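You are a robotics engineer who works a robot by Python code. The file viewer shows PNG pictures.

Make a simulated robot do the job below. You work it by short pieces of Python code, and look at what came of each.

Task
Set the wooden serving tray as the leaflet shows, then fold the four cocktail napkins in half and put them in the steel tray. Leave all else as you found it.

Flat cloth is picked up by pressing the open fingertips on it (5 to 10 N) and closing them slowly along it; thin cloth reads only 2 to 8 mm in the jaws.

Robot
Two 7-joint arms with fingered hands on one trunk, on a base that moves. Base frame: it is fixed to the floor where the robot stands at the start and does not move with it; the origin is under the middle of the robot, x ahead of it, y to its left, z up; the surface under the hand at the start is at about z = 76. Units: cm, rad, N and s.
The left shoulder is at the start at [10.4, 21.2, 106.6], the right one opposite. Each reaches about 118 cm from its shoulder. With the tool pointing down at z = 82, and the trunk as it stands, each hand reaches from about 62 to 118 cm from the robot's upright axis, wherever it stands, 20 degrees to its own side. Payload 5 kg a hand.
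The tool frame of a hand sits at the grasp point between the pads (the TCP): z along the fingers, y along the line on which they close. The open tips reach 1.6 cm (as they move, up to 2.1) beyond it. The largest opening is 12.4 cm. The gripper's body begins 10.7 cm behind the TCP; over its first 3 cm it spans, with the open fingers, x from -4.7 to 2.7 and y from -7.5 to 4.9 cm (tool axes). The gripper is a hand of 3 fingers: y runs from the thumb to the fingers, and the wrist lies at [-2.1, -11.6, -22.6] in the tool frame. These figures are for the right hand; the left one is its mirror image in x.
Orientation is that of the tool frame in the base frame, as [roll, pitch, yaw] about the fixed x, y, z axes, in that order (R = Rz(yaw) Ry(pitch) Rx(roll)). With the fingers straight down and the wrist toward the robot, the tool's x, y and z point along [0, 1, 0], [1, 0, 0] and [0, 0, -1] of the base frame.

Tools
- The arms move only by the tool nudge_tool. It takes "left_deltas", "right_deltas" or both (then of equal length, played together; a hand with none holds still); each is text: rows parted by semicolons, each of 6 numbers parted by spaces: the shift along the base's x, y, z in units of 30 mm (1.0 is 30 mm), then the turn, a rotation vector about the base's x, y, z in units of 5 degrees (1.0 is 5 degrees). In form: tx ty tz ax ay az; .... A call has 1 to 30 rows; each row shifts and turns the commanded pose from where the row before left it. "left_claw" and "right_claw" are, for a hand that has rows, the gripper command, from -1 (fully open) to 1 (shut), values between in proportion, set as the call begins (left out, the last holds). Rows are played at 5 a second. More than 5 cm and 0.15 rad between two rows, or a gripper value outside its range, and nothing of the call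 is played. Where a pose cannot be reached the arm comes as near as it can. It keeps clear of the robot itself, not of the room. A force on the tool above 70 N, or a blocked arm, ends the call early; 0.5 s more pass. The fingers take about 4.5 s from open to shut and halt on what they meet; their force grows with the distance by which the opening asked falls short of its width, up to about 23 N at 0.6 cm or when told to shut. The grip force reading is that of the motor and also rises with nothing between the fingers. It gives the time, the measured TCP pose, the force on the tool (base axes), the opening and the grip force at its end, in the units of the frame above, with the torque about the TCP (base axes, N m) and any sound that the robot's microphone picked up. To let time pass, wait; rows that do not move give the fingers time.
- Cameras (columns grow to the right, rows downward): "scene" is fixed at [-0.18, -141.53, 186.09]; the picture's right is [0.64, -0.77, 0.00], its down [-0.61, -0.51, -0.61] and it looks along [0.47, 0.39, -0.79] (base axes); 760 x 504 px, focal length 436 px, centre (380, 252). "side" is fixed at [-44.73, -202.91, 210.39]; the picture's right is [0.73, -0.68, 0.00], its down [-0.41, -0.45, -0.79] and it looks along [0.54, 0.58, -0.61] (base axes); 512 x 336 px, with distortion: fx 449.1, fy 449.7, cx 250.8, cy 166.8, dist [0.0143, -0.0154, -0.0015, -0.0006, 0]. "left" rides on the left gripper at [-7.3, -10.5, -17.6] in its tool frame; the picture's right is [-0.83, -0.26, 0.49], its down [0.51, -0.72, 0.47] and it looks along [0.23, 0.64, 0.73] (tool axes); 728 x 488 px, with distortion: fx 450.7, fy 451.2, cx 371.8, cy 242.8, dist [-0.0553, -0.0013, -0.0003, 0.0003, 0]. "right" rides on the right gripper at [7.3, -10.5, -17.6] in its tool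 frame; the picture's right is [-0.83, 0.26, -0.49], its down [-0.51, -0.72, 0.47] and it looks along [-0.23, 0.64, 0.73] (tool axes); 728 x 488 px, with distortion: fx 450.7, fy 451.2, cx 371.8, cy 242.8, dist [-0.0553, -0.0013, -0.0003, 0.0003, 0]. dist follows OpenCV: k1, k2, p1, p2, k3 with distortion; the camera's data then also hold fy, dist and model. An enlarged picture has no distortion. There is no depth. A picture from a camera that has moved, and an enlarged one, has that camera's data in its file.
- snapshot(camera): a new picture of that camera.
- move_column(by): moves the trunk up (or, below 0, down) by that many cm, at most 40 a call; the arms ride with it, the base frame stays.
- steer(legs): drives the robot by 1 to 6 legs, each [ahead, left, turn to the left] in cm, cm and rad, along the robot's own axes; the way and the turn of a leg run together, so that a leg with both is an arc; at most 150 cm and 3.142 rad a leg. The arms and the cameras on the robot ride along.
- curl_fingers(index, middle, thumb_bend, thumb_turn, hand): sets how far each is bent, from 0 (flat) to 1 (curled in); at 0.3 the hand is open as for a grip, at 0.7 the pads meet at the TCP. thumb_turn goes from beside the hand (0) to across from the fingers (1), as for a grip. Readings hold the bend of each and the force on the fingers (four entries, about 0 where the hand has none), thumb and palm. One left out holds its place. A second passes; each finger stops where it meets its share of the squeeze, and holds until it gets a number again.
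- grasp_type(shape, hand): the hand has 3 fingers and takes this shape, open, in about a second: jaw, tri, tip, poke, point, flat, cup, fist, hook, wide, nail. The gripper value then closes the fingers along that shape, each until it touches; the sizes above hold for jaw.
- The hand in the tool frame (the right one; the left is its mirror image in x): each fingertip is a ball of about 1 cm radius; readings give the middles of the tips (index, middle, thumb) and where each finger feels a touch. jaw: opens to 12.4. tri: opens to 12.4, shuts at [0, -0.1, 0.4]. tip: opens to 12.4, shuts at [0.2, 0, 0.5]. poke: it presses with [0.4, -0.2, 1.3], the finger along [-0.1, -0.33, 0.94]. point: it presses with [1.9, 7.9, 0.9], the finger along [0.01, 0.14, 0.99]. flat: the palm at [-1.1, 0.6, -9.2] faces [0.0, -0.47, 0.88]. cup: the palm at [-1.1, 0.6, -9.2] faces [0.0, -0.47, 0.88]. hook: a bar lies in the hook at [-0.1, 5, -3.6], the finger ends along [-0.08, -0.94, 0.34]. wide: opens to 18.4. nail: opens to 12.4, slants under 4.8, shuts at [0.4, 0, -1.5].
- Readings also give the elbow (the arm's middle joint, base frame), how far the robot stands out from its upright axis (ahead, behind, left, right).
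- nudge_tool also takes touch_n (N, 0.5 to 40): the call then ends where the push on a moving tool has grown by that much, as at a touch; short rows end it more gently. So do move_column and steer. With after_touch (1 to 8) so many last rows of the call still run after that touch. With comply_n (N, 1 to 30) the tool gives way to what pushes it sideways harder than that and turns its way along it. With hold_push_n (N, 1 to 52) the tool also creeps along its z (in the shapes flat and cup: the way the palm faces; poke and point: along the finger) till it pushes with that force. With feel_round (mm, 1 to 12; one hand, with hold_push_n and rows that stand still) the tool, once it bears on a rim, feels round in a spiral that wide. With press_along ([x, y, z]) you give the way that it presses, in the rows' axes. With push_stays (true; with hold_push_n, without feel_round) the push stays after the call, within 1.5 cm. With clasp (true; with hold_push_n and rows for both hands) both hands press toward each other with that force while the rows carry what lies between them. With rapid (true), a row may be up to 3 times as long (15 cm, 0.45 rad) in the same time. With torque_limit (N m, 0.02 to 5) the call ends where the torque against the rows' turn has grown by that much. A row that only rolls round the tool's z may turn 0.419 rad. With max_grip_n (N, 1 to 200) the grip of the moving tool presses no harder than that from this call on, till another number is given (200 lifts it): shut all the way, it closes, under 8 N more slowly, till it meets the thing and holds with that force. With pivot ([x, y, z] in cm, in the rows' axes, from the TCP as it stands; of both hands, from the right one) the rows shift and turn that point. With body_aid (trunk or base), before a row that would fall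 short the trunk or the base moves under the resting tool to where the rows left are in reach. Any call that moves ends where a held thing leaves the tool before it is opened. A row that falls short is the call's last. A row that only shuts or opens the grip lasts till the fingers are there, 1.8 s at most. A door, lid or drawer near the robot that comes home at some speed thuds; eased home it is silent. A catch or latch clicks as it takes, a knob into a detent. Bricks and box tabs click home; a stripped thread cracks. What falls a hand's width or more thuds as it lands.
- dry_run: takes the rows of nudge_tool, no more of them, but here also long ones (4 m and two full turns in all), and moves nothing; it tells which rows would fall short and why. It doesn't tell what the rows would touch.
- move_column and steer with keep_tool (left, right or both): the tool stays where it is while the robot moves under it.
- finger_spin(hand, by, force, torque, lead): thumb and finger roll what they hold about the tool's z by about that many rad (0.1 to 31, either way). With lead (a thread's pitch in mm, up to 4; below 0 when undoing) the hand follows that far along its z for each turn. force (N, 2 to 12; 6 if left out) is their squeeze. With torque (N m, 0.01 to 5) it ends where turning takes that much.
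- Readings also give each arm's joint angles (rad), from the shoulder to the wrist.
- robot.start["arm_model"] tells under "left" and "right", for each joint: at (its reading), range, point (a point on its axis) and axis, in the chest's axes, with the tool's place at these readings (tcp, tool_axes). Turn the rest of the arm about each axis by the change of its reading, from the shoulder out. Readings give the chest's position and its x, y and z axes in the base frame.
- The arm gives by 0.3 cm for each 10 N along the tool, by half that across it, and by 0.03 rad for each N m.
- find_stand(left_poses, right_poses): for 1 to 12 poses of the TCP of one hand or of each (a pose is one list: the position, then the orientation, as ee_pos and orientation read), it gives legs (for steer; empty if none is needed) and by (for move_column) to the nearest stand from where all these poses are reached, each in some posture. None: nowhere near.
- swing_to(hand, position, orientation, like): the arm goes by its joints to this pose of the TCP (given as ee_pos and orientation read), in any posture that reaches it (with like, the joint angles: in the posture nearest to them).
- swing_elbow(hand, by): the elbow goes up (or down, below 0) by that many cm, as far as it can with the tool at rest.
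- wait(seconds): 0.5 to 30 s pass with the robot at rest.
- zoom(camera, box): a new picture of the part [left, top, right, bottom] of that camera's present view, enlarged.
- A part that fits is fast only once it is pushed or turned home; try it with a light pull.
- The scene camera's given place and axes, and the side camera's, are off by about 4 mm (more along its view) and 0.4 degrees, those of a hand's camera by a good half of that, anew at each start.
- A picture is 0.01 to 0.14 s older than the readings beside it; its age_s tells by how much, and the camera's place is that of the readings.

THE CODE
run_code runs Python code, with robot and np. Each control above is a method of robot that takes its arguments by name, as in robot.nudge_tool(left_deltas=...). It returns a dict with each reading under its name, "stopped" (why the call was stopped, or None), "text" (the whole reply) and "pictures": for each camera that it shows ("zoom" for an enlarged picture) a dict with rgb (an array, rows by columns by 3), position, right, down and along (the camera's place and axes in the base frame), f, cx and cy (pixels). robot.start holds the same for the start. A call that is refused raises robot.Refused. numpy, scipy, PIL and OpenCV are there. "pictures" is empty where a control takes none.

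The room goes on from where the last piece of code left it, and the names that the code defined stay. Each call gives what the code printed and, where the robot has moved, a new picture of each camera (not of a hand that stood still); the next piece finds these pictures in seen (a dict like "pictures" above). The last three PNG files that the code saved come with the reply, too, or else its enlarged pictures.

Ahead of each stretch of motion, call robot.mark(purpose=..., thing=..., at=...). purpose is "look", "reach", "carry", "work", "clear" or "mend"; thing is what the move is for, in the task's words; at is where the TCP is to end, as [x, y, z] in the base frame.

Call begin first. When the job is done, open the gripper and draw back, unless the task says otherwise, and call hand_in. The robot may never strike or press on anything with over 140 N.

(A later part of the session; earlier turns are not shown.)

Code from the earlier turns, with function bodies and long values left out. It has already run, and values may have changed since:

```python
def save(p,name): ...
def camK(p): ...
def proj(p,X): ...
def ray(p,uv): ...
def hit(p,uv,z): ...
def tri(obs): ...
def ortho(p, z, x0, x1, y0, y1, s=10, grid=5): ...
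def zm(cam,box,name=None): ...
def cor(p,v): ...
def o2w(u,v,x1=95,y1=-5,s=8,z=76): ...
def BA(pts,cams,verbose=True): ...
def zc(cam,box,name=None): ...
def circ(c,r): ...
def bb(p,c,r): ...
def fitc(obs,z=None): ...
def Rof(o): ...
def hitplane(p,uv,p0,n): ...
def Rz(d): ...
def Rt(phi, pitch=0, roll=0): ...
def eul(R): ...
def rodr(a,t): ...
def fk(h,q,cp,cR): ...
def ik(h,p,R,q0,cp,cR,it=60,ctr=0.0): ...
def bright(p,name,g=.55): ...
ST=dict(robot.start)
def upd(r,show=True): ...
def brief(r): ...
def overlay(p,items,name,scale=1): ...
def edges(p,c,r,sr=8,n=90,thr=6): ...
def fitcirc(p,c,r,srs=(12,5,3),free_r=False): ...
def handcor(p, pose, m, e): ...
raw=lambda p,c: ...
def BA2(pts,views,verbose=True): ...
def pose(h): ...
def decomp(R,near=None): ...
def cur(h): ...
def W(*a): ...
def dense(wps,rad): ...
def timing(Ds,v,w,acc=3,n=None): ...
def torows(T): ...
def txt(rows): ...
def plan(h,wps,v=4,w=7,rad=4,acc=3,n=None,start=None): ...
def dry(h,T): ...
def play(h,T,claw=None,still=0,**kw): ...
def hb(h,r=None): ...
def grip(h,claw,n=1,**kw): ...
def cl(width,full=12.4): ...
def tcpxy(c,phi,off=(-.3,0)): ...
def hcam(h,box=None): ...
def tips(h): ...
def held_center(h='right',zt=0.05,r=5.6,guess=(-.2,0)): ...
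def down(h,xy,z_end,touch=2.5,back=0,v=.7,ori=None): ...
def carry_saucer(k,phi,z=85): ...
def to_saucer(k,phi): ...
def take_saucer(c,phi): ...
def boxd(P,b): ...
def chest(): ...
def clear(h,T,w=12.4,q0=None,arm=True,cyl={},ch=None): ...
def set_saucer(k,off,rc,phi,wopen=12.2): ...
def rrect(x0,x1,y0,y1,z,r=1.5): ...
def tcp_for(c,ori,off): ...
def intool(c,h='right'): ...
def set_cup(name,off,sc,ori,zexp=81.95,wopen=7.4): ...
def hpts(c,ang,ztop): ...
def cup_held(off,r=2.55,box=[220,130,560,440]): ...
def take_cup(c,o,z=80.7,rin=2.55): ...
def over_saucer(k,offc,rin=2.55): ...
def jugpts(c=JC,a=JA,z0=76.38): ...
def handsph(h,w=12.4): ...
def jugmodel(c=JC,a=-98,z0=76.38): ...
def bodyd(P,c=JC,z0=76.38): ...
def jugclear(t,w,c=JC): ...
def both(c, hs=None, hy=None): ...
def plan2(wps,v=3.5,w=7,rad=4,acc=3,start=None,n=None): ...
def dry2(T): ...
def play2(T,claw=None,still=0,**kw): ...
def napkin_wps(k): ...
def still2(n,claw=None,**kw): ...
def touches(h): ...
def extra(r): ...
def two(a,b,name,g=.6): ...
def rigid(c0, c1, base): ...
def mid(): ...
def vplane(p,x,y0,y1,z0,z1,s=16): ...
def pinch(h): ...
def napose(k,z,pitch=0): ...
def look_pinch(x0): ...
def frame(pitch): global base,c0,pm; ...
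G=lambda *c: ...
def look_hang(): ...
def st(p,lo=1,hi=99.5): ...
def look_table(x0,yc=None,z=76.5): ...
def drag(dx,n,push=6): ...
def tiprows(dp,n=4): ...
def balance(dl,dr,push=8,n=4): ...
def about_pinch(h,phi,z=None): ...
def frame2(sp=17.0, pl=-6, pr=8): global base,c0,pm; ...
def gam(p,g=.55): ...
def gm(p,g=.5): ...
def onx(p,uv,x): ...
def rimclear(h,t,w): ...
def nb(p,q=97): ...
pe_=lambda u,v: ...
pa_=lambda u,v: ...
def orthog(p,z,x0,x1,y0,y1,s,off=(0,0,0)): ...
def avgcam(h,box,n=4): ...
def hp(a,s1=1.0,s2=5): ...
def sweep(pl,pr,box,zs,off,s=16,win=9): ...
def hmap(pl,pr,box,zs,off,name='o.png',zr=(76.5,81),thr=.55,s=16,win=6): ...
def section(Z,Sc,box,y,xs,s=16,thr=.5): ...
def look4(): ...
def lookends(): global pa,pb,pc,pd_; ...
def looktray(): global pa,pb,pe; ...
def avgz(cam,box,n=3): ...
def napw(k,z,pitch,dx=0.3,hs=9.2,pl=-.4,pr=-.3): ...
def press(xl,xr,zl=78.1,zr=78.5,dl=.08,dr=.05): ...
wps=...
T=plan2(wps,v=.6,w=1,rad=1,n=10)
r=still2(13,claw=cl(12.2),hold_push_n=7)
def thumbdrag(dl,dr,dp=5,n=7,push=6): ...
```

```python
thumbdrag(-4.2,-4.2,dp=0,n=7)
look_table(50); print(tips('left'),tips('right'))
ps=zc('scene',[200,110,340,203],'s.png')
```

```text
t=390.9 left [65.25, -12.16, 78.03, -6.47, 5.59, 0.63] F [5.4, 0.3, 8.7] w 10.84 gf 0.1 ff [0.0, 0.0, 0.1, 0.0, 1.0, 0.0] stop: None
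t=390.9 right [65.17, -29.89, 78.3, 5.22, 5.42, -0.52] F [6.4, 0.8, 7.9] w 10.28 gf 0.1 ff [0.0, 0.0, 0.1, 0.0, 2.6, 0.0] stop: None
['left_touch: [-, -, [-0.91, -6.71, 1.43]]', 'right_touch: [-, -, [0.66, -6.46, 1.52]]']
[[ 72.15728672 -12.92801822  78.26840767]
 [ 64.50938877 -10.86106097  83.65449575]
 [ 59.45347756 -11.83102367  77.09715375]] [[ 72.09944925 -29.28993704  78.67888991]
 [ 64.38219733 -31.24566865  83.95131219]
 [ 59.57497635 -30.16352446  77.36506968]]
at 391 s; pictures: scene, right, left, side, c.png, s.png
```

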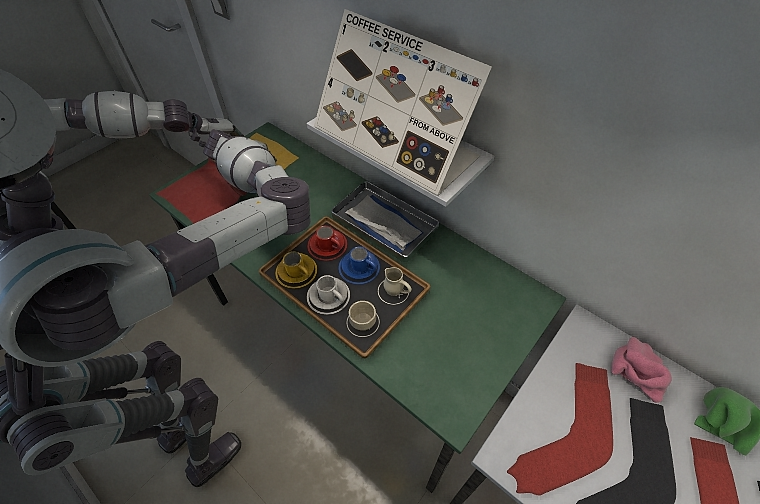

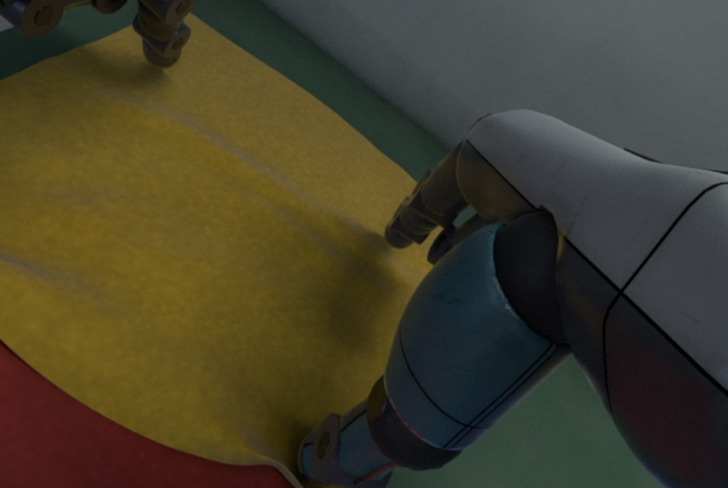

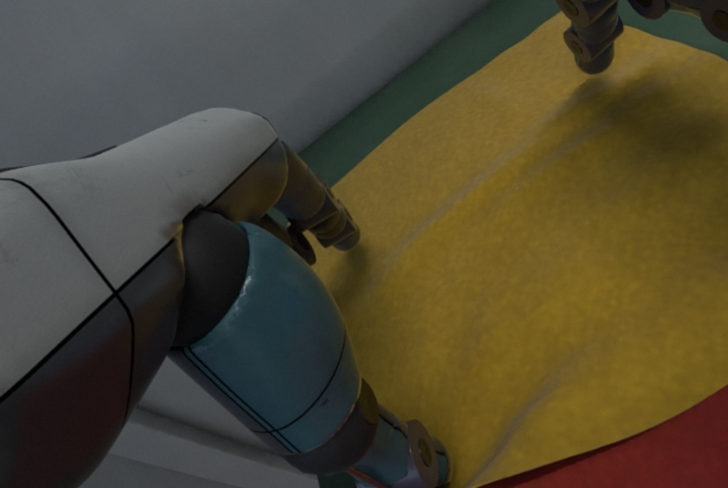

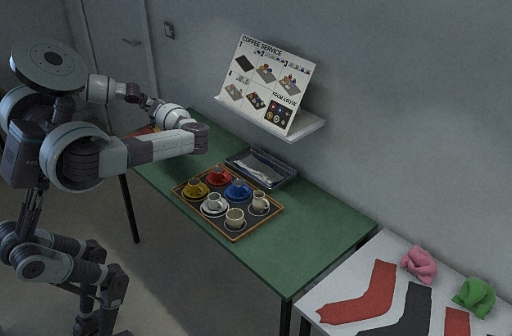

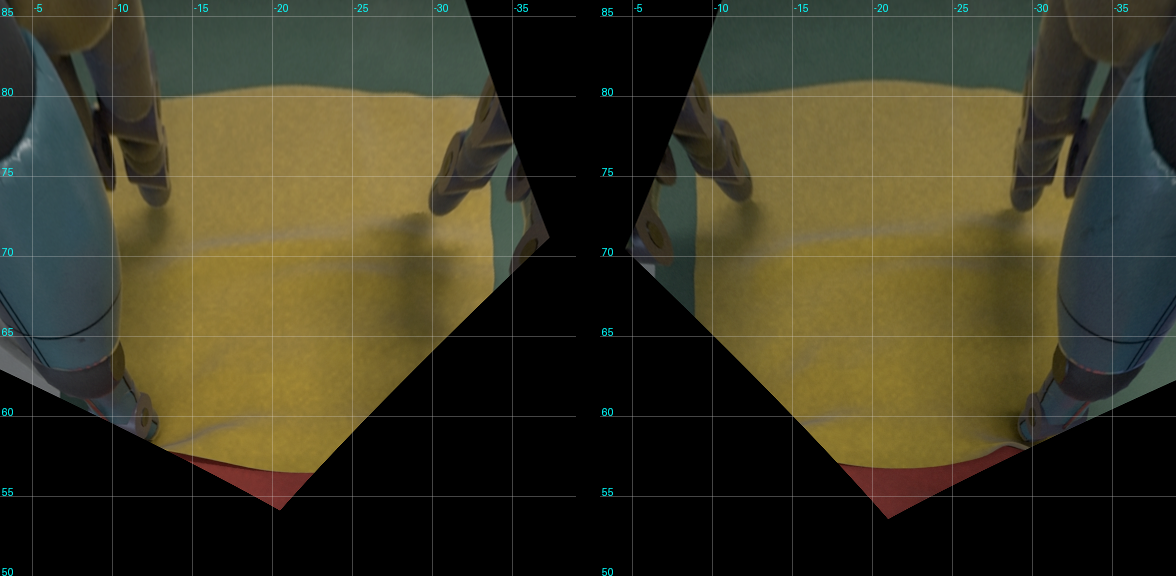

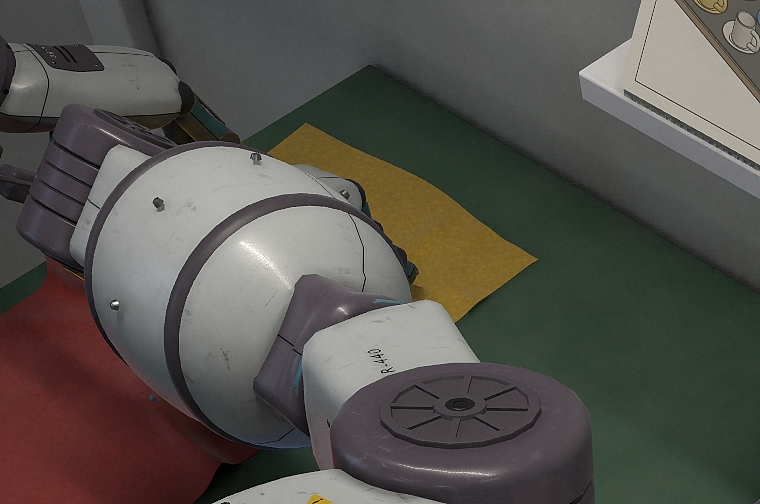

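```python
robot.mark(purpose='reach',thing='yellow napkin',at=[68.5,-21,77.7])
L0=cur('left'); R0=cur('right')
# commanded poses lie about 0.3 deeper and 0.2 nearer than the measured ones
wps=[{'left':L0+[.4,0,1.5,0,0,0],'right':R0+[.4,0,1.5,0,0,0]}]
T=plan2(wps,v=1,w=2,rad=1,n=2); play2(T)
wps=[{'left':W(67.5,-12.2,79.8,-6.4,1.5),'right':W(67.8,-30,80.2,5.3,1.5)},{'left':W(68.35,-12.2,78.8,-6.4,0.1),'right':W(68.75,-30,79.1,5.3,0.2)}]
T=plan2(wps,v=.6,w=1,rad=1,n=13)
r=play2(T,claw=cl(4.3))
print(tips('left'),tips('right'))
r=still2(9,hold_push_n=8); extra(r); print(ST['left_wrist_torque'],ST['right_wrist_torque'])
look_table(50)
```

```text
t=392.3 left [65.47, -12.07, 79.1, -6.48, 5.99, 0.69] F [0.0, -0.2, -0.1] w 11.76 gf 0.1 ff [0.0, 0.1, 0.0, 0.1, 0.1, 0.0] stop: None
t=392.3 right [65.42, -29.84, 79.4, 5.39, 5.99, -0.52] F [0.5, 0.4, -0.6] w 11.12 gf 0.0 ff [0.0, 0.0, 0.0, 0.0, 0.1, 0.0] stop: None
t=395.2 left [68.37, -12.16, 78.73, -6.63, -0.32, -0.06] F [-0.2, 0.2, 0.0] w 4.28 gf 0.1 ff [0.0, 0.0, 0.0, 0.0, 0.0, 0.1] stop: None
t=395.2 right [68.78, -29.98, 79.05, 5.28, 0.21, -0.23] F [0.5, -0.3, -0.6] w 4.08 gf 0.1 ff [0.0, 0.1, 0.1, 0.0, 0.0, 0.0] stop: None
[[ 71.41049505 -12.56456835  78.16288953]
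 [ 68.05345437 -10.82883025  84.41142464]
 [ 65.16633538 -11.81786663  78.42804341]] [[ 71.86137555 -29.61666095  78.5708242 ]
 [ 68.43291995 -31.3350285   84.72366136]
 [ 65.57396568 -30.26765771  78.73839611]]
t=397.5 left [68.34, -12.31, 77.54, -6.63, -0.21, -0.06] F [0.2, 0.6, 8.2] w 4.28 gf 0.0 ff [3.0, 0.0, 0.0, 0.0, 1.7, 0.1] stop: None
t=397.5 right [68.6, -29.95, 77.78, 5.4, 0.09, -0.11] F [-3.1, -0.6, 7.1] w 4.0 gf 6.4 ff [0.0, 0.0, 0.0, 0.0, 7.1, 0.1] stop: None
['left_mean force: [0.0, 0.69, 4.52]', 'left_touch: [[-0.41, 3.4, 1.55], -, [-0.47, -3.6, 1.6]]', 'right_mean force: [0.2, -0.19, 4.29]', 'right_touch: [-, -, [0.51, -3.1, 1.53]]']
[-0.03, 0.05, -0.01] [0.04, 0.29, 0.02]
at 398 s; pictures: scene, right, left, side, c.png
```

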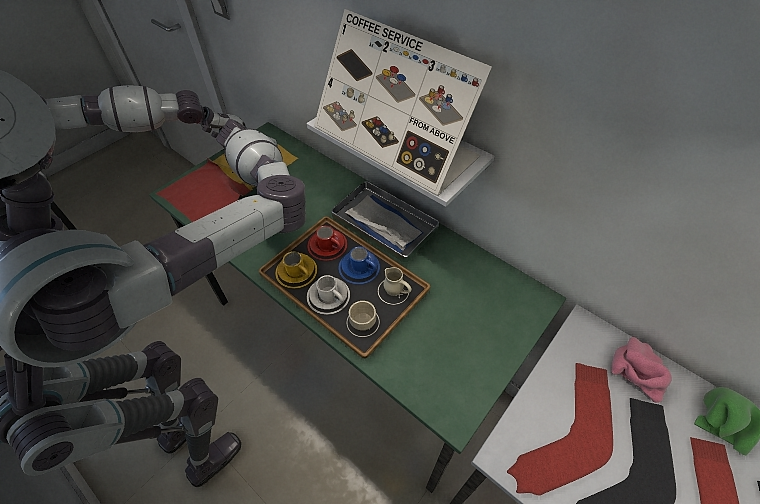

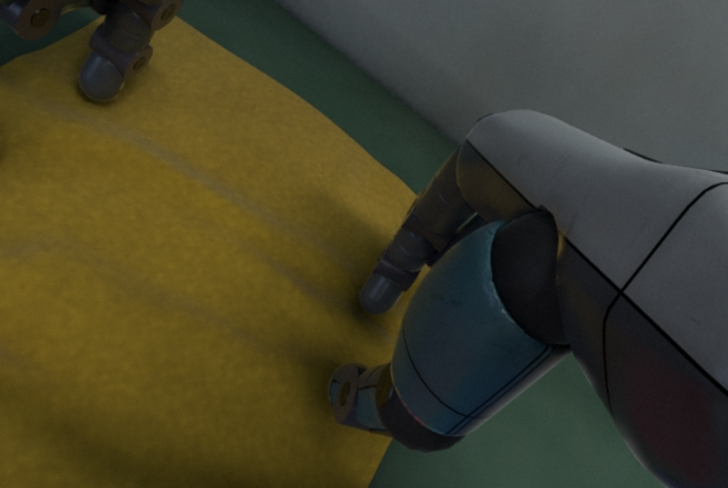

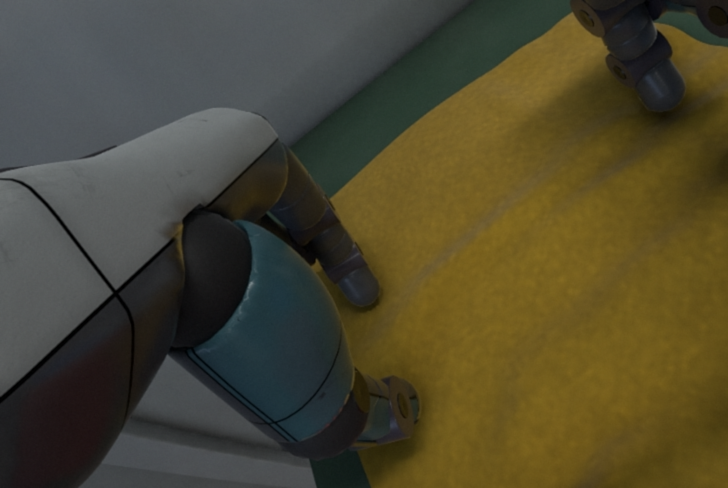

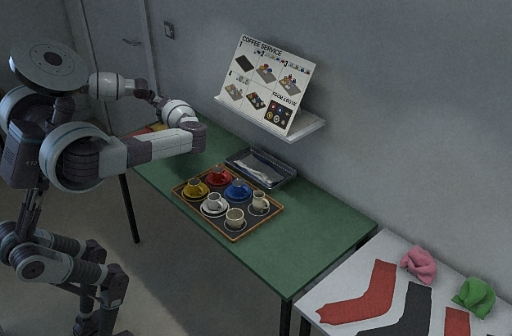

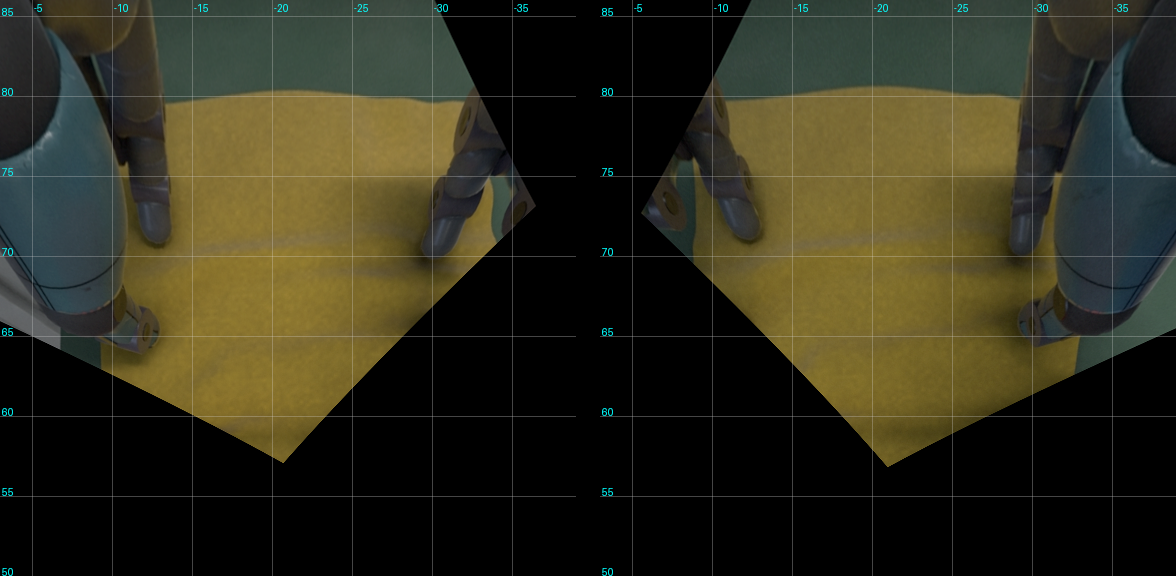

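```python
print(tips('left'),tips('right'),ST['right_fingertips'],ST['left_fingertips']); print(r['text'])
```

```text
[[ 71.38161639 -12.71469261  76.97902441]
 [ 68.03805656 -11.01085285  83.10039988]
 [ 65.13230595 -11.91719819  77.10158737]] [[ 70.96301757 -29.54654805  77.47344745]
 [ 68.13151595 -31.25800655  83.71159688]
 [ 65.9262083  -30.243398    77.48579672]] [[0.18, 2.39, 0.31], [-1.27, -0.58, -5.93], [-0.04, -2.69, 0.29]] [[-0.05, 3.07, 0.55], [1.25, -0.47, -5.56], [0.02, -3.23, 0.45]]
clock: 397.5
left_ee_pos: [68.34, -12.31, 77.54]
left_orientation: [-3.138, 0.001, 1.455]
left_contact_force: [0.2, 0.6, 8.2]
left_mean force: [0.0, 0.69, 4.52]
left_wrist_torque: [-0.03, 0.05, -0.01]
left_width: 4.28
left_finger_force: 0.0
left_shape: tip
left_bend: [0.55, 0.93, 0.57, 1.0]
left_finger forces: [3.0, 0.0, 0.0, 0.0, 1.7, 0.1]
left_fingertips: [[-0.05, 3.07, 0.55], [1.25, -0.47, -5.56], [0.02, -3.23, 0.45]]
left_touch: [[-0.41, 3.4, 1.55], -, [-0.47, -3.6, 1.6]]
left_joint angles: [1.597, 1.117, -1.353, 1.599, 1.045, -0.77, 0.52]
left_elbow: [17.5, 7.81, 110.2]
right_ee_pos: [68.6, -29.95, 77.78]
right_orientation: [3.14, 0.002, 1.665]
right_contact_force: [-3.1, -0.6, 7.1]
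right_mean force: [0.2, -0.19, 4.29]
right_wrist_torque: [0.04, 0.29, 0.02]
right_width: 4.0
right_finger_force: 6.4
right_shape: tip
right_bend: [0.61, 0.95, 0.57, 1.0]
right_finger forces: [0.0, 0.0, 0.0, 0.0, 7.1, 0.1]
right_fingertips: [[0.18, 2.39, 0.31], [-1.27, -0.58, -5.93], [-0.04, -2.69, 0.29]]
right_touch: [-, -, [0.51, -3.1, 1.53]]
right_joint angles: [1.827, 0.037, -1.669, 1.304, 0.705, -1.222, 1.379]
right_elbow: [42.51, -73.98, 108.3]
left joints allow a turn about the tool's z of: [2.967, -1.571]
right joints allow a turn about the tool's z of: [1.396, -2.094]
trunk travel left (down, up): [-40.4, 15.9]
robot x, y, heading: [-11.51, -54.63, 0.006]
stands out: [86.0, 27.0, 71.0, 28.0]
chest position: [-5.76, -54.98, 121.82]
chest axes: [[0.8714, 0.0045, -0.4905], [-0.0048, 1.0, 0.0006], [0.4905, 0.0019, 0.8714]]
at 398 s; pictures: none, as the robot has not moved
```

```python
balance(0,-1.2)
r=still2(4,claw=cl(3.2),hold_push_n=8)
r=still2(4,claw=cl(2.2),hold_push_n=8); extra(r); print(ST['left_wrist_torque'],ST['right_wrist_torque'])
print(tips('left'),tips('right'))
look4(); look_table(50)
```

```text
t=398.9 left [68.34, -12.27, 77.54, -6.58, -0.03, -0.11] F [0.8, 0.2, 7.3] w 4.36 gf 0.0 ff [1.3, 0.1, 0.0, 0.0, 1.5, 0.0] stop: None
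t=398.9 right [68.77, -29.92, 77.8, 5.46, -0.61, 0.29] F [-2.5, -0.2, 10.2] w 3.2 gf 0.4 ff [4.5, 0.1, 0.0, 0.0, 3.8, 0.0] stop: None
['left_mean force: [0.6, -0.3, 7.83]', 'left_touch: [[-0.47, 3.33, 1.7], -, [-0.53, -3.67, 1.62]]', 'right_mean force: [-2.54, -0.27, 9.15]', 'right_touch: [[0.72, 2.38, 1.67], -, [0.45, -3.0, 1.55]]']
[-0.05, 0.18, 0.0] [0.03, 0.1, 0.0]
t=400.4 left [68.37, -12.28, 77.59, -6.58, -0.03, -0.11] F [-1.8, -0.5, 9.1] w 2.8 gf 0.2 ff [1.4, 0.1, 0.0, 0.0, 2.1, 0.0] stop: None
t=400.4 right [68.74, -29.84, 77.95, 5.51, -0.09, 0.29] F [-1.6, -0.3, 2.5] w 3.12 gf 0.0 ff [2.5, 0.0, 0.0, 0.0, 0.0, 0.1] stop: stopped in row 3 (left hand): the held thing left the tool; the commanded pose is now the measured one
t=401.7 left [68.54, -12.23, 77.48, -6.58, 0.09, -0.11] F [-0.1, 0.3, 0.2] w 1.68 gf 22.6 ff [0.1, 0.0, 0.0, 0.1, 0.0, 0.0] stop: None
t=401.7 right [68.82, -29.8, 77.64, 5.57, -0.09, 0.29] F [0.1, -0.1, 0.9] w 1.6 gf 15.0 ff [0.6, 0.0, 0.0, 0.1, 0.2, 0.0] stop: stopped in row 1 (left hand): the held thing left the tool; the commanded pose is now the measured one
['right_touch: [[0.89, 0.9, 1.41], -, -]', 'stopped in row 1 (left hand): the held thing left the tool; the commanded pose is now the measured one']
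[-0.05, 0.0, -0.01] [0.05, -0.04, 0.01]
[[ 69.4095558  -12.72326561  77.27224592]
 [ 68.0993621  -10.89778334  83.96653505]
 [ 67.5186422  -12.18262049  77.51851537]] [[ 69.65547475 -29.40625487  77.48016661]
 [ 68.429234   -31.14682001  84.14440449]
 [ 67.69632711 -29.81860106  77.53223526]]
at 402 s; pictures: scene, right, left, side, a.png, c.png
```

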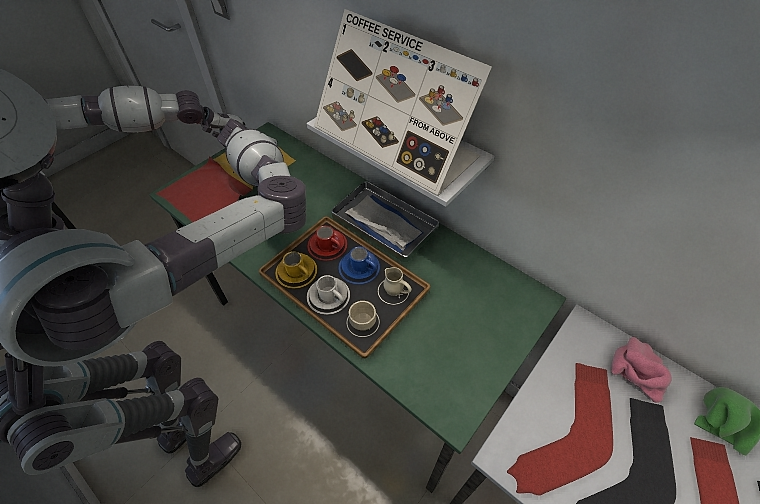

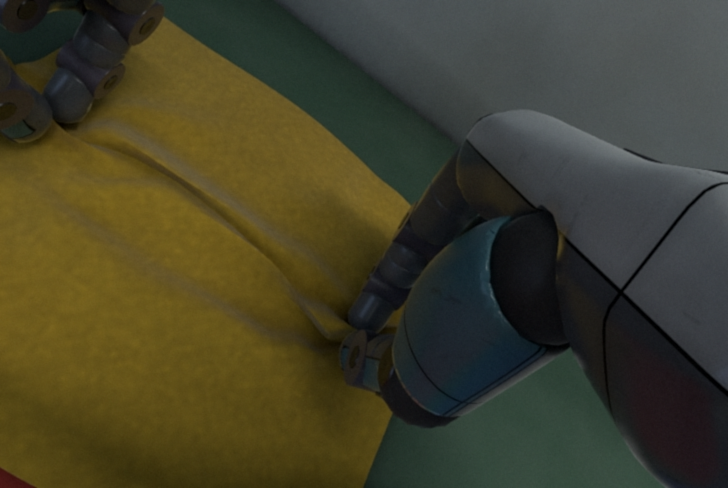

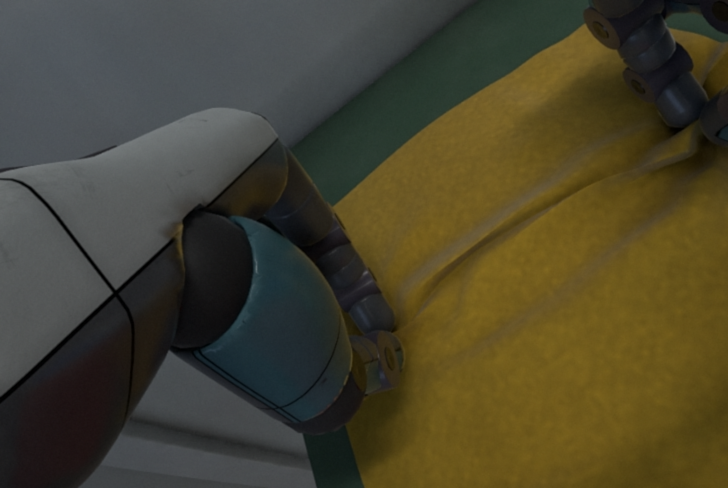

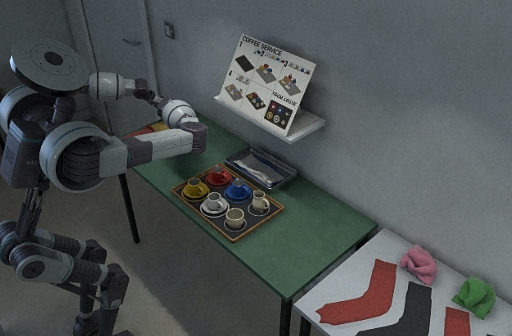

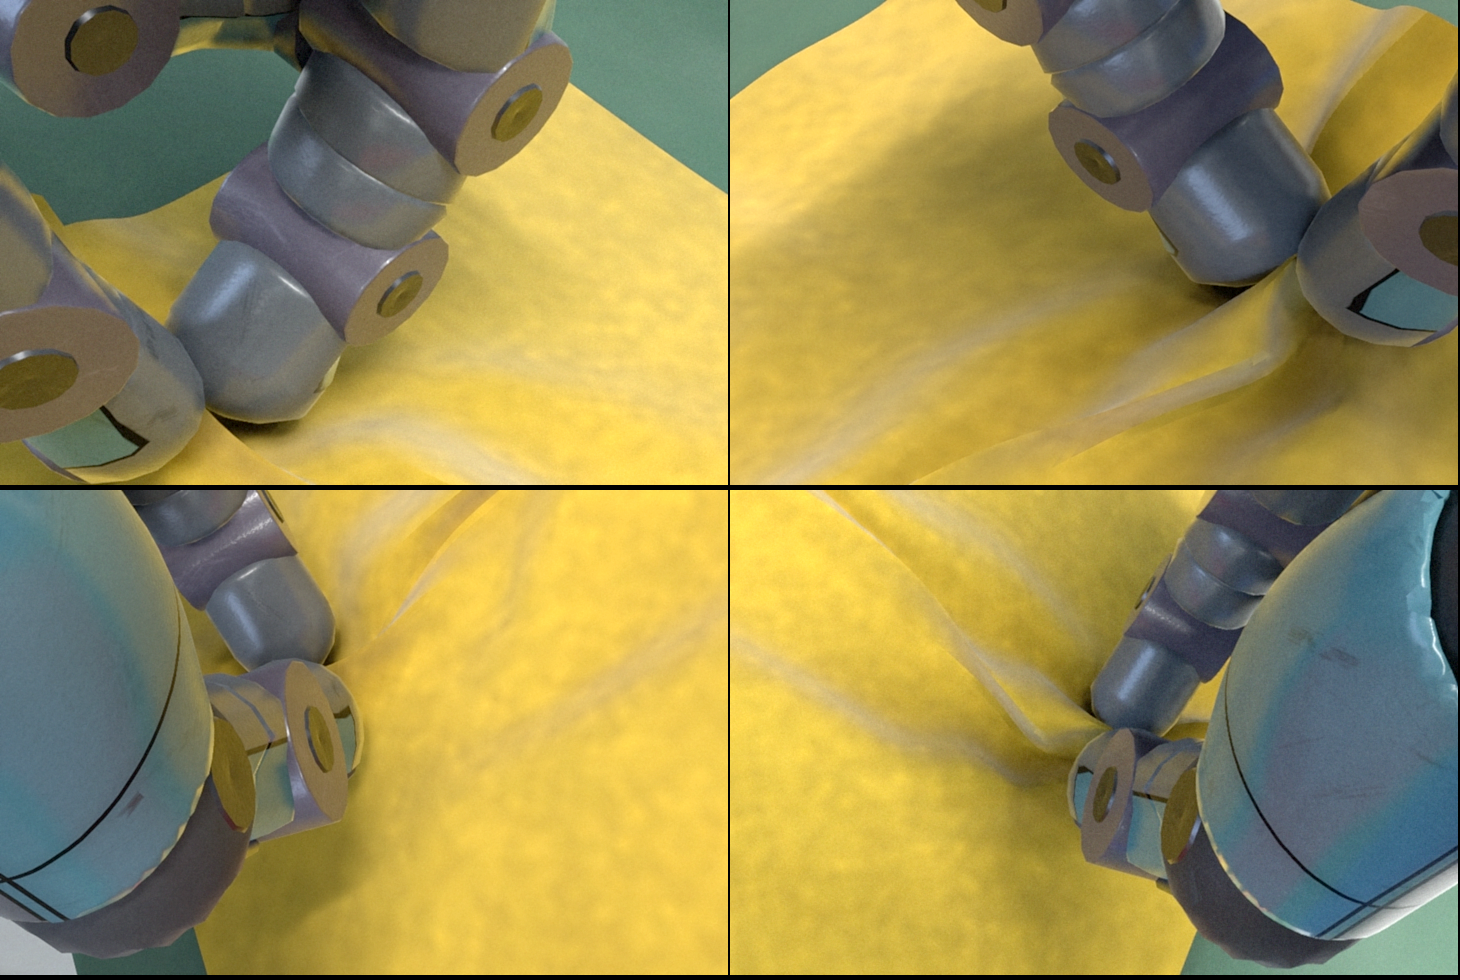

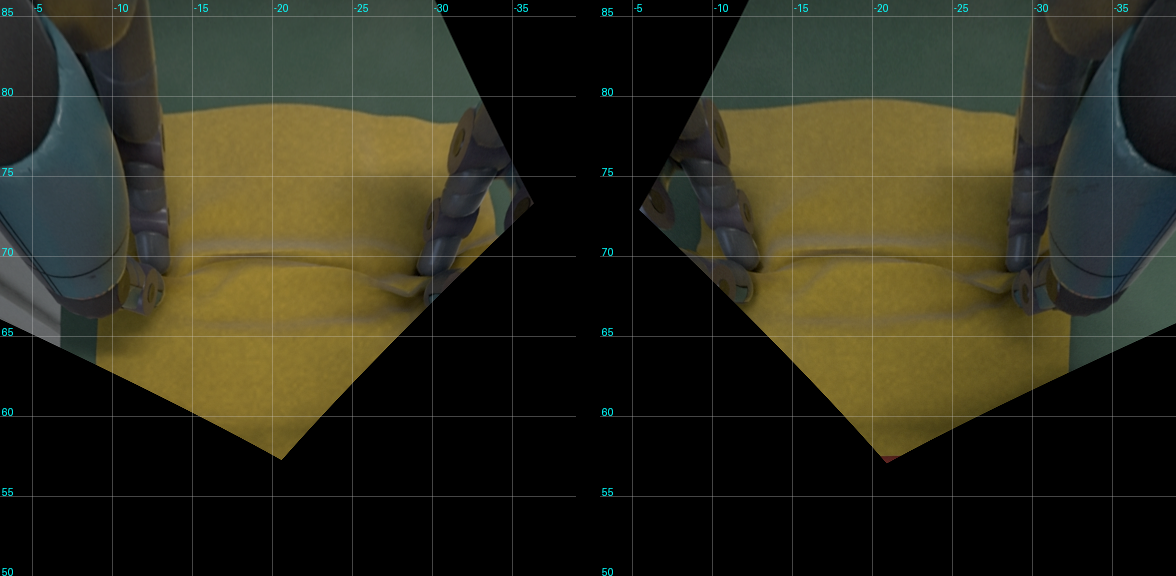

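```python
r=still2(3,claw=1)
robot.mark(purpose='work',thing='yellow napkin',at=[68.6,-21,81])
L0=cur('left'); R0=cur('right')
wps=[{'left':L0+[0,-.15,3.2,0,2,0],'right':R0+[0,.15,3.2,0,2,0]}]
T=plan2(wps,v=.7,w=3,rad=1)
r=play2(T)
look4(); look_table(50); print(pinch('left'),pinch('right'))
```

```text
t=402.8 left [68.55, -12.23, 77.52, -6.58, 0.09, -0.11] F [0.0, 0.2, 1.4] w 0.72 gf 23.3 ff [0.1, 0.1, 0.1, 0.0, 0.0, 0.0] stop: None
t=402.8 right [68.83, -29.79, 77.65, 5.51, -0.09, 0.29] F [0.4, 0.8, 0.2] w 0.52 gf 22.8 ff [0.0, 0.0, 0.1, 0.0, 0.0, 0.1] stop: None
t=404.1 left [68.56, -12.36, 79.44, -6.52, 1.7, -0.11] F [0.0, 0.4, 0.0] w 0.0 gf 2.9 ff [0.1, 0.0, 0.0, 0.0, 0.0, 0.0] stop: None
t=404.1 right [68.79, -29.73, 79.59, 5.5, 1.24, 0.52] F [0.0, -0.1, -0.9] w 0.08 gf 22.8 ff [0.0, 0.1, 0.1, 0.0, 0.0, 0.1] stop: stopped in row 5 (left hand): the held thing left the tool; the commanded pose is now the measured one
[ 68.61996333 -12.53389903  78.95746656] [ 68.68268384 -29.89726684  79.72097727]
at 404 s; pictures: scene, right, left, side, a.png, c.png
```

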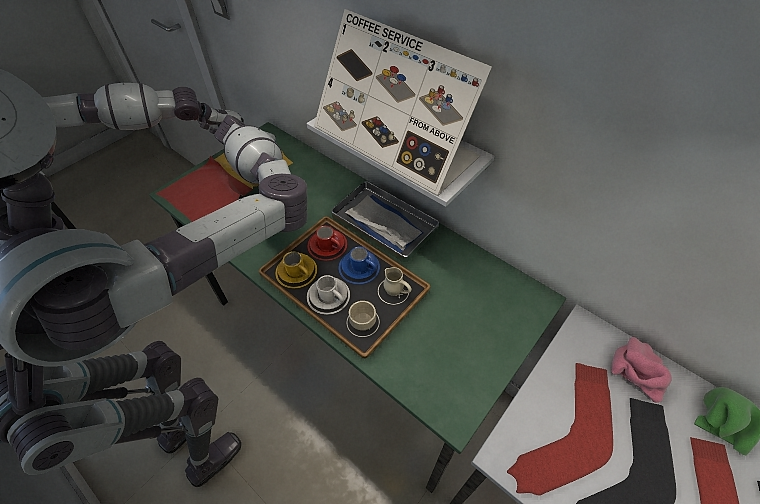

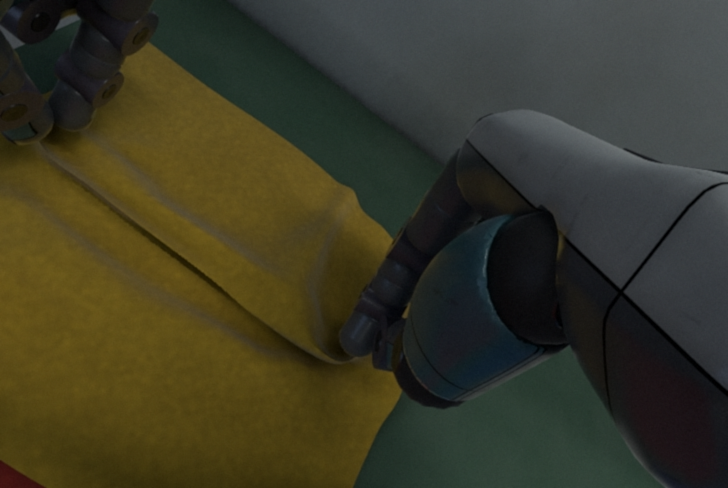

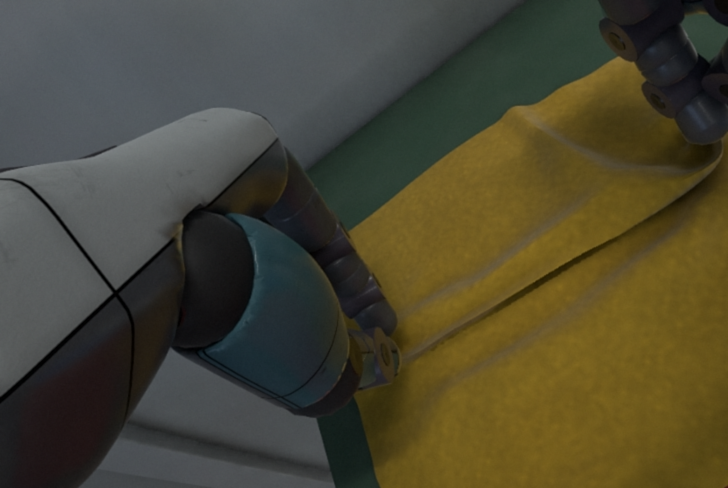

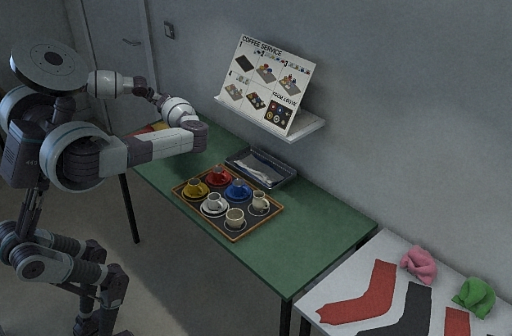

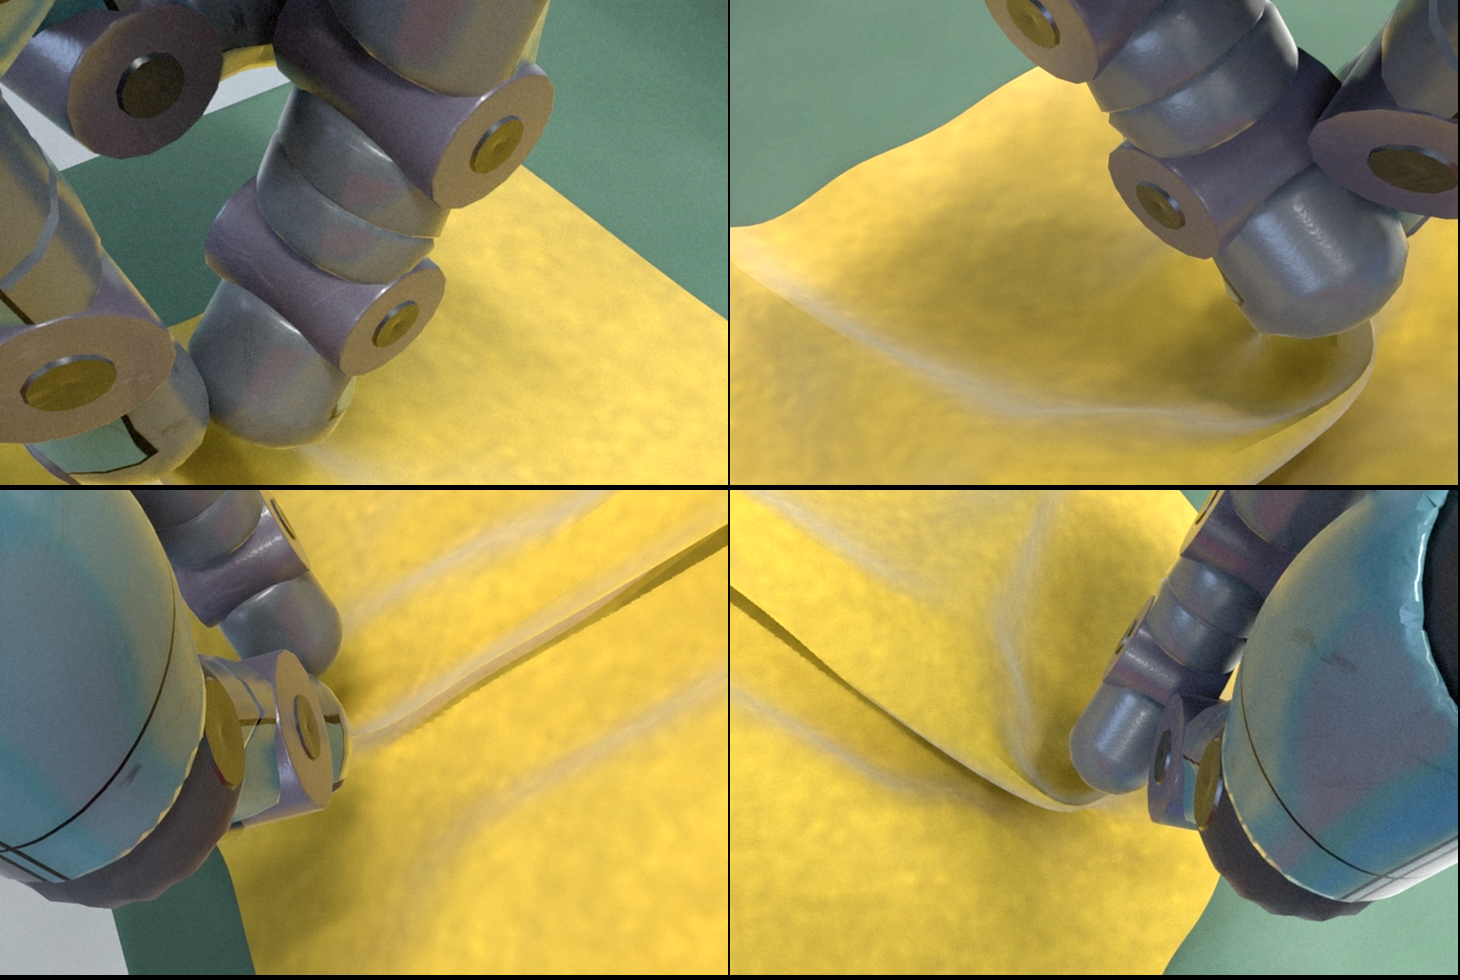

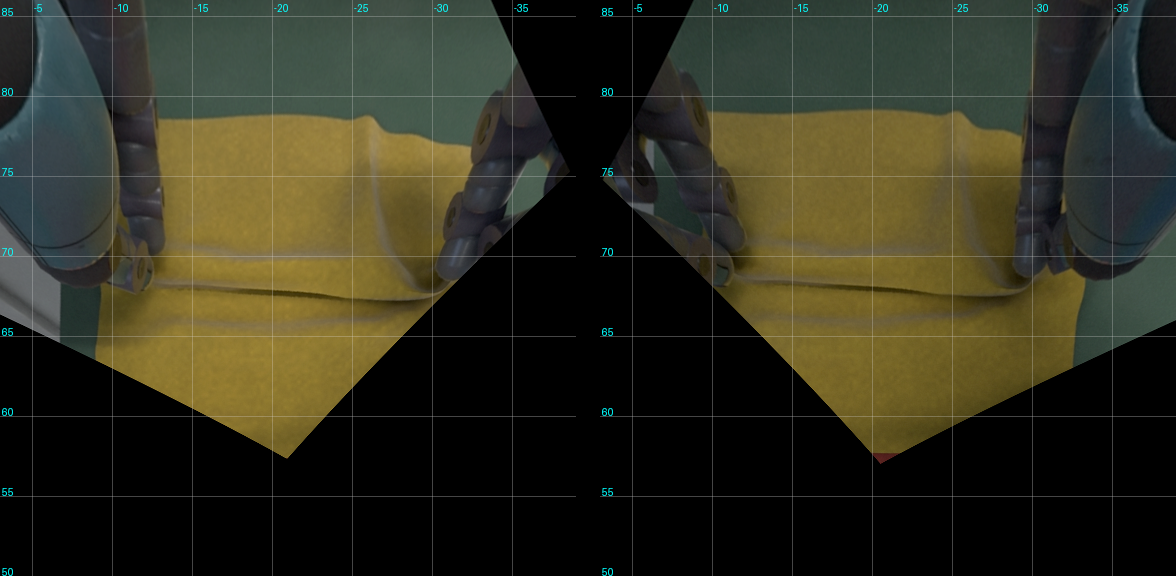

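```python
print(tips('left'),tips('right'),ST['right_fingertips'],ST['right_bend'],ST['right_touch'] if 'right_touch' in ST else '')
pl=avgcam('left',[380,40,728,420],3); pr=avgcam('right',[0,40,430,450],3)
box=(62,76,-33,-10)
best=[]
for ox in np.arange(-.7,.11,.1):
    Z,Sc=sweep(pl,pr,(60,66,-24,-16),np.arange(75.5,77.6,.1),(ox,-.5,0),s=12,win=7); best.append((round(ox,1),round(float(np.nanmean(Sc)),3),round(float(np.median(Z)),2)))
print(best)
ox=max(best,key=lambda b:b[1])[0]
Z,Sc=hmap(pl,pr,box,np.arange(75.8,80.5,.1),(ox,-.5,0),zr=(76,80),win=4)
for y in(-14,-17,-20,-24,-27,-28.5): print(y,section(Z,Sc,box,y,np.arange(64,73.1,.5)))
two(hcam('right',[300,300,440,400]),hcam('left',[640,70,728,200]),'a.png')
```

```text
[[ 69.5513431  -12.92751603  78.80167061]
 [ 68.07018464 -11.06427534  85.3013632 ]
 [ 67.68858355 -12.14028203  79.1132625 ]] [[ 68.24789664 -29.11963293  79.63556299]
 [ 68.47199474 -31.15079839  86.65970329]
 [ 69.11747103 -30.67490075  79.80639155]] [[0.66, -0.48, -0.05], [-1.32, -0.3, -7.09], [-0.97, 0.24, -0.22]] [0.73, 1.0, 0.73, 1.0] [[0.89, 0.9, 1.41], None, None]
[(np.float64(-0.7), 0.1, 76.5), (np.float64(-0.6), 0.152, 76.5), (np.float64(-0.5), 0.336, 76.5), (np.float64(-0.4), 0.613, 76.6), (np.float64(-0.3), 0.808, 76.6), (np.float64(-0.2), 0.749, 76.8), (np.float64(-0.1), 0.493, 77.0), (np.float64(-0.0), 0.241, 77.1), (np.float64(0.1), 0.133, 76.9)]
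-14 64:76.9 64.5:76.9 65:77.0 65.5:77.0 66:76.7 66.5:76.6 67:76.5 67.5:76.4 68:77.5 68.5:76.4 69:75.9 69.5:77.2 70:77.1 70.5:77.0 71:77.1 71.5:76.8 72:76.6 72.5:76.6 73:76.6
-17 64:77.2 64.5:77.4 65:77.3 65.5:80.3 66:79.9 66.5:79.1 67:78.6 67.5:77.6 68:77.2 68.5:76.9 69:75.8 69.5:77.4 70:77.2 70.5:76.9 71:76.6 71.5:76.6 72:76.5 72.5:76.5 73:76.6
-20 64:77.3 64.5:77.4 65:80.5 65.5:80.4 66:80.0 66.5:79.4 67:79.2 67.5:78.5 68:77.7 68.5:77.2 69:77.5 69.5:77.4 70:77.2 70.5:76.8 71:76.6 71.5:76.6 72:76.6 72.5:76.5 73:76.5
-24 64:76.9 64.5:77.2 65:77.4 65.5:79.8 66:79.2 66.5:78.4 67:78.1 67.5:77.6 68:77.3 68.5:77.5 69:78.1 69.5:77.9 70:77.6 70.5:77.5 71:77.4 71.5:77.3 72:77.2 72.5:77.0 73:76.8
-27 64:76.6 64.5:76.6 65:76.7 65.5:77.2 66:77.4 66.5:77.7 67:77.6 67.5:77.7 68:76.5 68.5:75.8 69:77.3 69.5:77.2 70:77.1 70.5:77.0 71:79.1 71.5:79.6 72:76.8 72.5:76.7 73:76.7
-28.5 64:- 64.5:- 65:76.6 65.5:76.7 66:77.1 66.5:77.0 67:76.7 67.5:76.3 68:75.8 68.5:76.8 69:76.7 69.5:76.6 70:76.3 70.5:76.0 71:- 71.5:- 72:- 72.5:- 73:-
at 404 s; pictures: o.png, a.png
```

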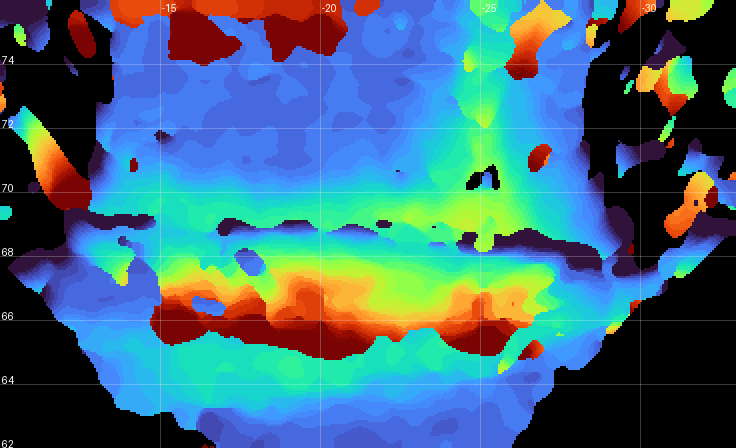

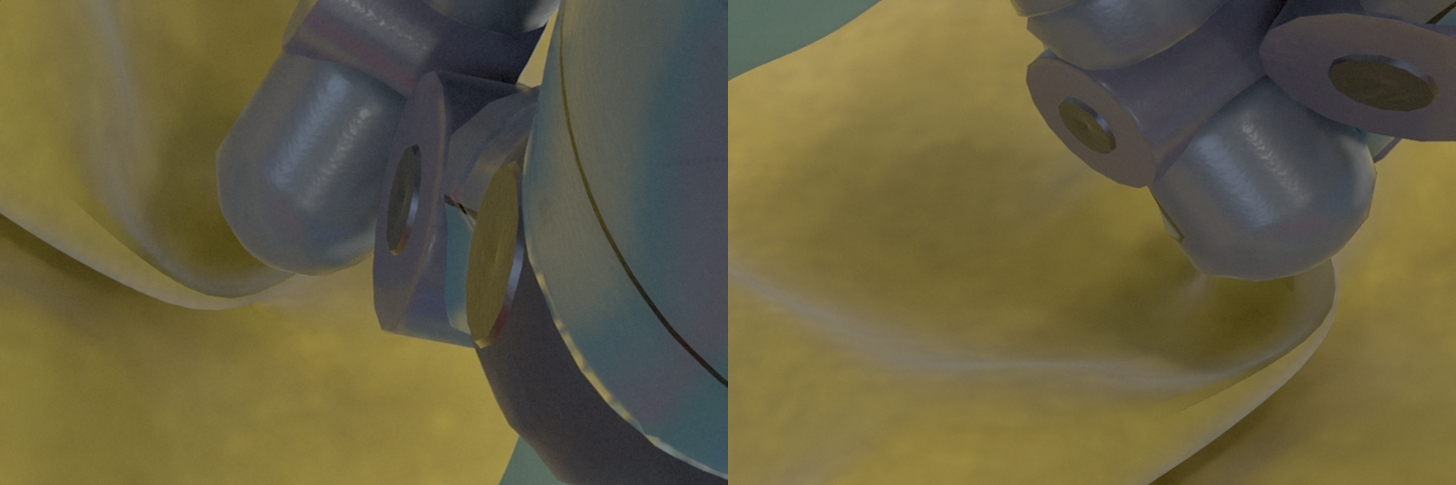

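```python
robot.mark(purpose='mend',thing='yellow napkin',at=[68.3,-21,77.7])
L0=cur('left'); R0=cur('right')
T=plan2([{'left':L0+[0,0,1,0,0,0],'right':R0+[0,0,1.2,0,0,0]}],v=.6,w=2,rad=1,n=3); play2(T,claw=cl(4))
for h in('left','right'):
    r=upd(robot.grasp_type(shape='jaw',hand=h),False); hb(h,r)
wps=[{'left':W(68.35,-12.0,80.2,-6.4,0.5),'right':W(68.3,-29.5,80.6,5.3,0.5)},{'left':W(68.35,-12.0,79.5,-6.4,0),'right':W(68.3,-29.5,79.8,5.3,0.1)}]
T=plan2(wps,v=.6,w=1,rad=1,n=16)
r=play2(T,claw=cl(4.6))
print(tips('left'),tips('right'))
look_table(50)
```

```text
t=405.2 left [68.6, -12.33, 80.4, -6.58, 1.58, 0.0] F [-0.1, 0.6, 0.2] w 3.92 gf 0.1 ff [0.0, 0.0, 0.1, 0.0, 0.1, 0.1] stop: None
t=405.2 right [68.79, -29.71, 80.74, 5.5, 1.12, 0.4] F [0.7, -0.2, -1.1] w 3.92 gf 0.1 ff [0.0, 0.1, 0.0, 0.1, 0.1, 0.0] stop: None
t=406.1 left [68.6, -12.33, 80.42, -6.57, 1.58, -0.11] F [-0.1, 0.6, 0.0] w 11.24 gf 0.2 ff [0.1, 0.0, 0.0, 0.0, 0.1, 0.1] stop: None
t=407.0 right [68.79, -29.7, 80.72, 5.5, 1.12, 0.4] F [0.8, 0.0, -1.1] w 11.12 gf 0.0 ff [0.0, 0.0, 0.0, 0.1, 0.0, 0.0] stop: None
t=412.0 left [68.29, -12.04, 79.48, -6.58, 0.21, -0.11] F [0.1, 0.1, 0.3] w 4.52 gf 0.3 ff [0.0, 0.0, 0.0, 0.0, 0.0, 0.0] stop: None
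t=412.0 right [68.34, -29.55, 79.87, 5.51, 0.32, -0.11] F [0.2, -0.1, -0.5] w 4.64 gf 0.1 ff [0.0, 0.1, 0.0, 0.1, 0.1, 0.0] stop: None
[[ 71.47816246 -13.21380654  79.0334596 ]
 [ 71.79873247 -10.78466234  78.96870381]
 [ 64.91258787 -11.66146946  79.06780841]] [[ 71.43552593 -28.38827238  79.37612943]
 [ 71.79641302 -30.87522054  79.3218216 ]
 [ 64.9817761  -29.81449619  79.52103871]]
at 412 s; pictures: scene, right, left, side, c.png
```

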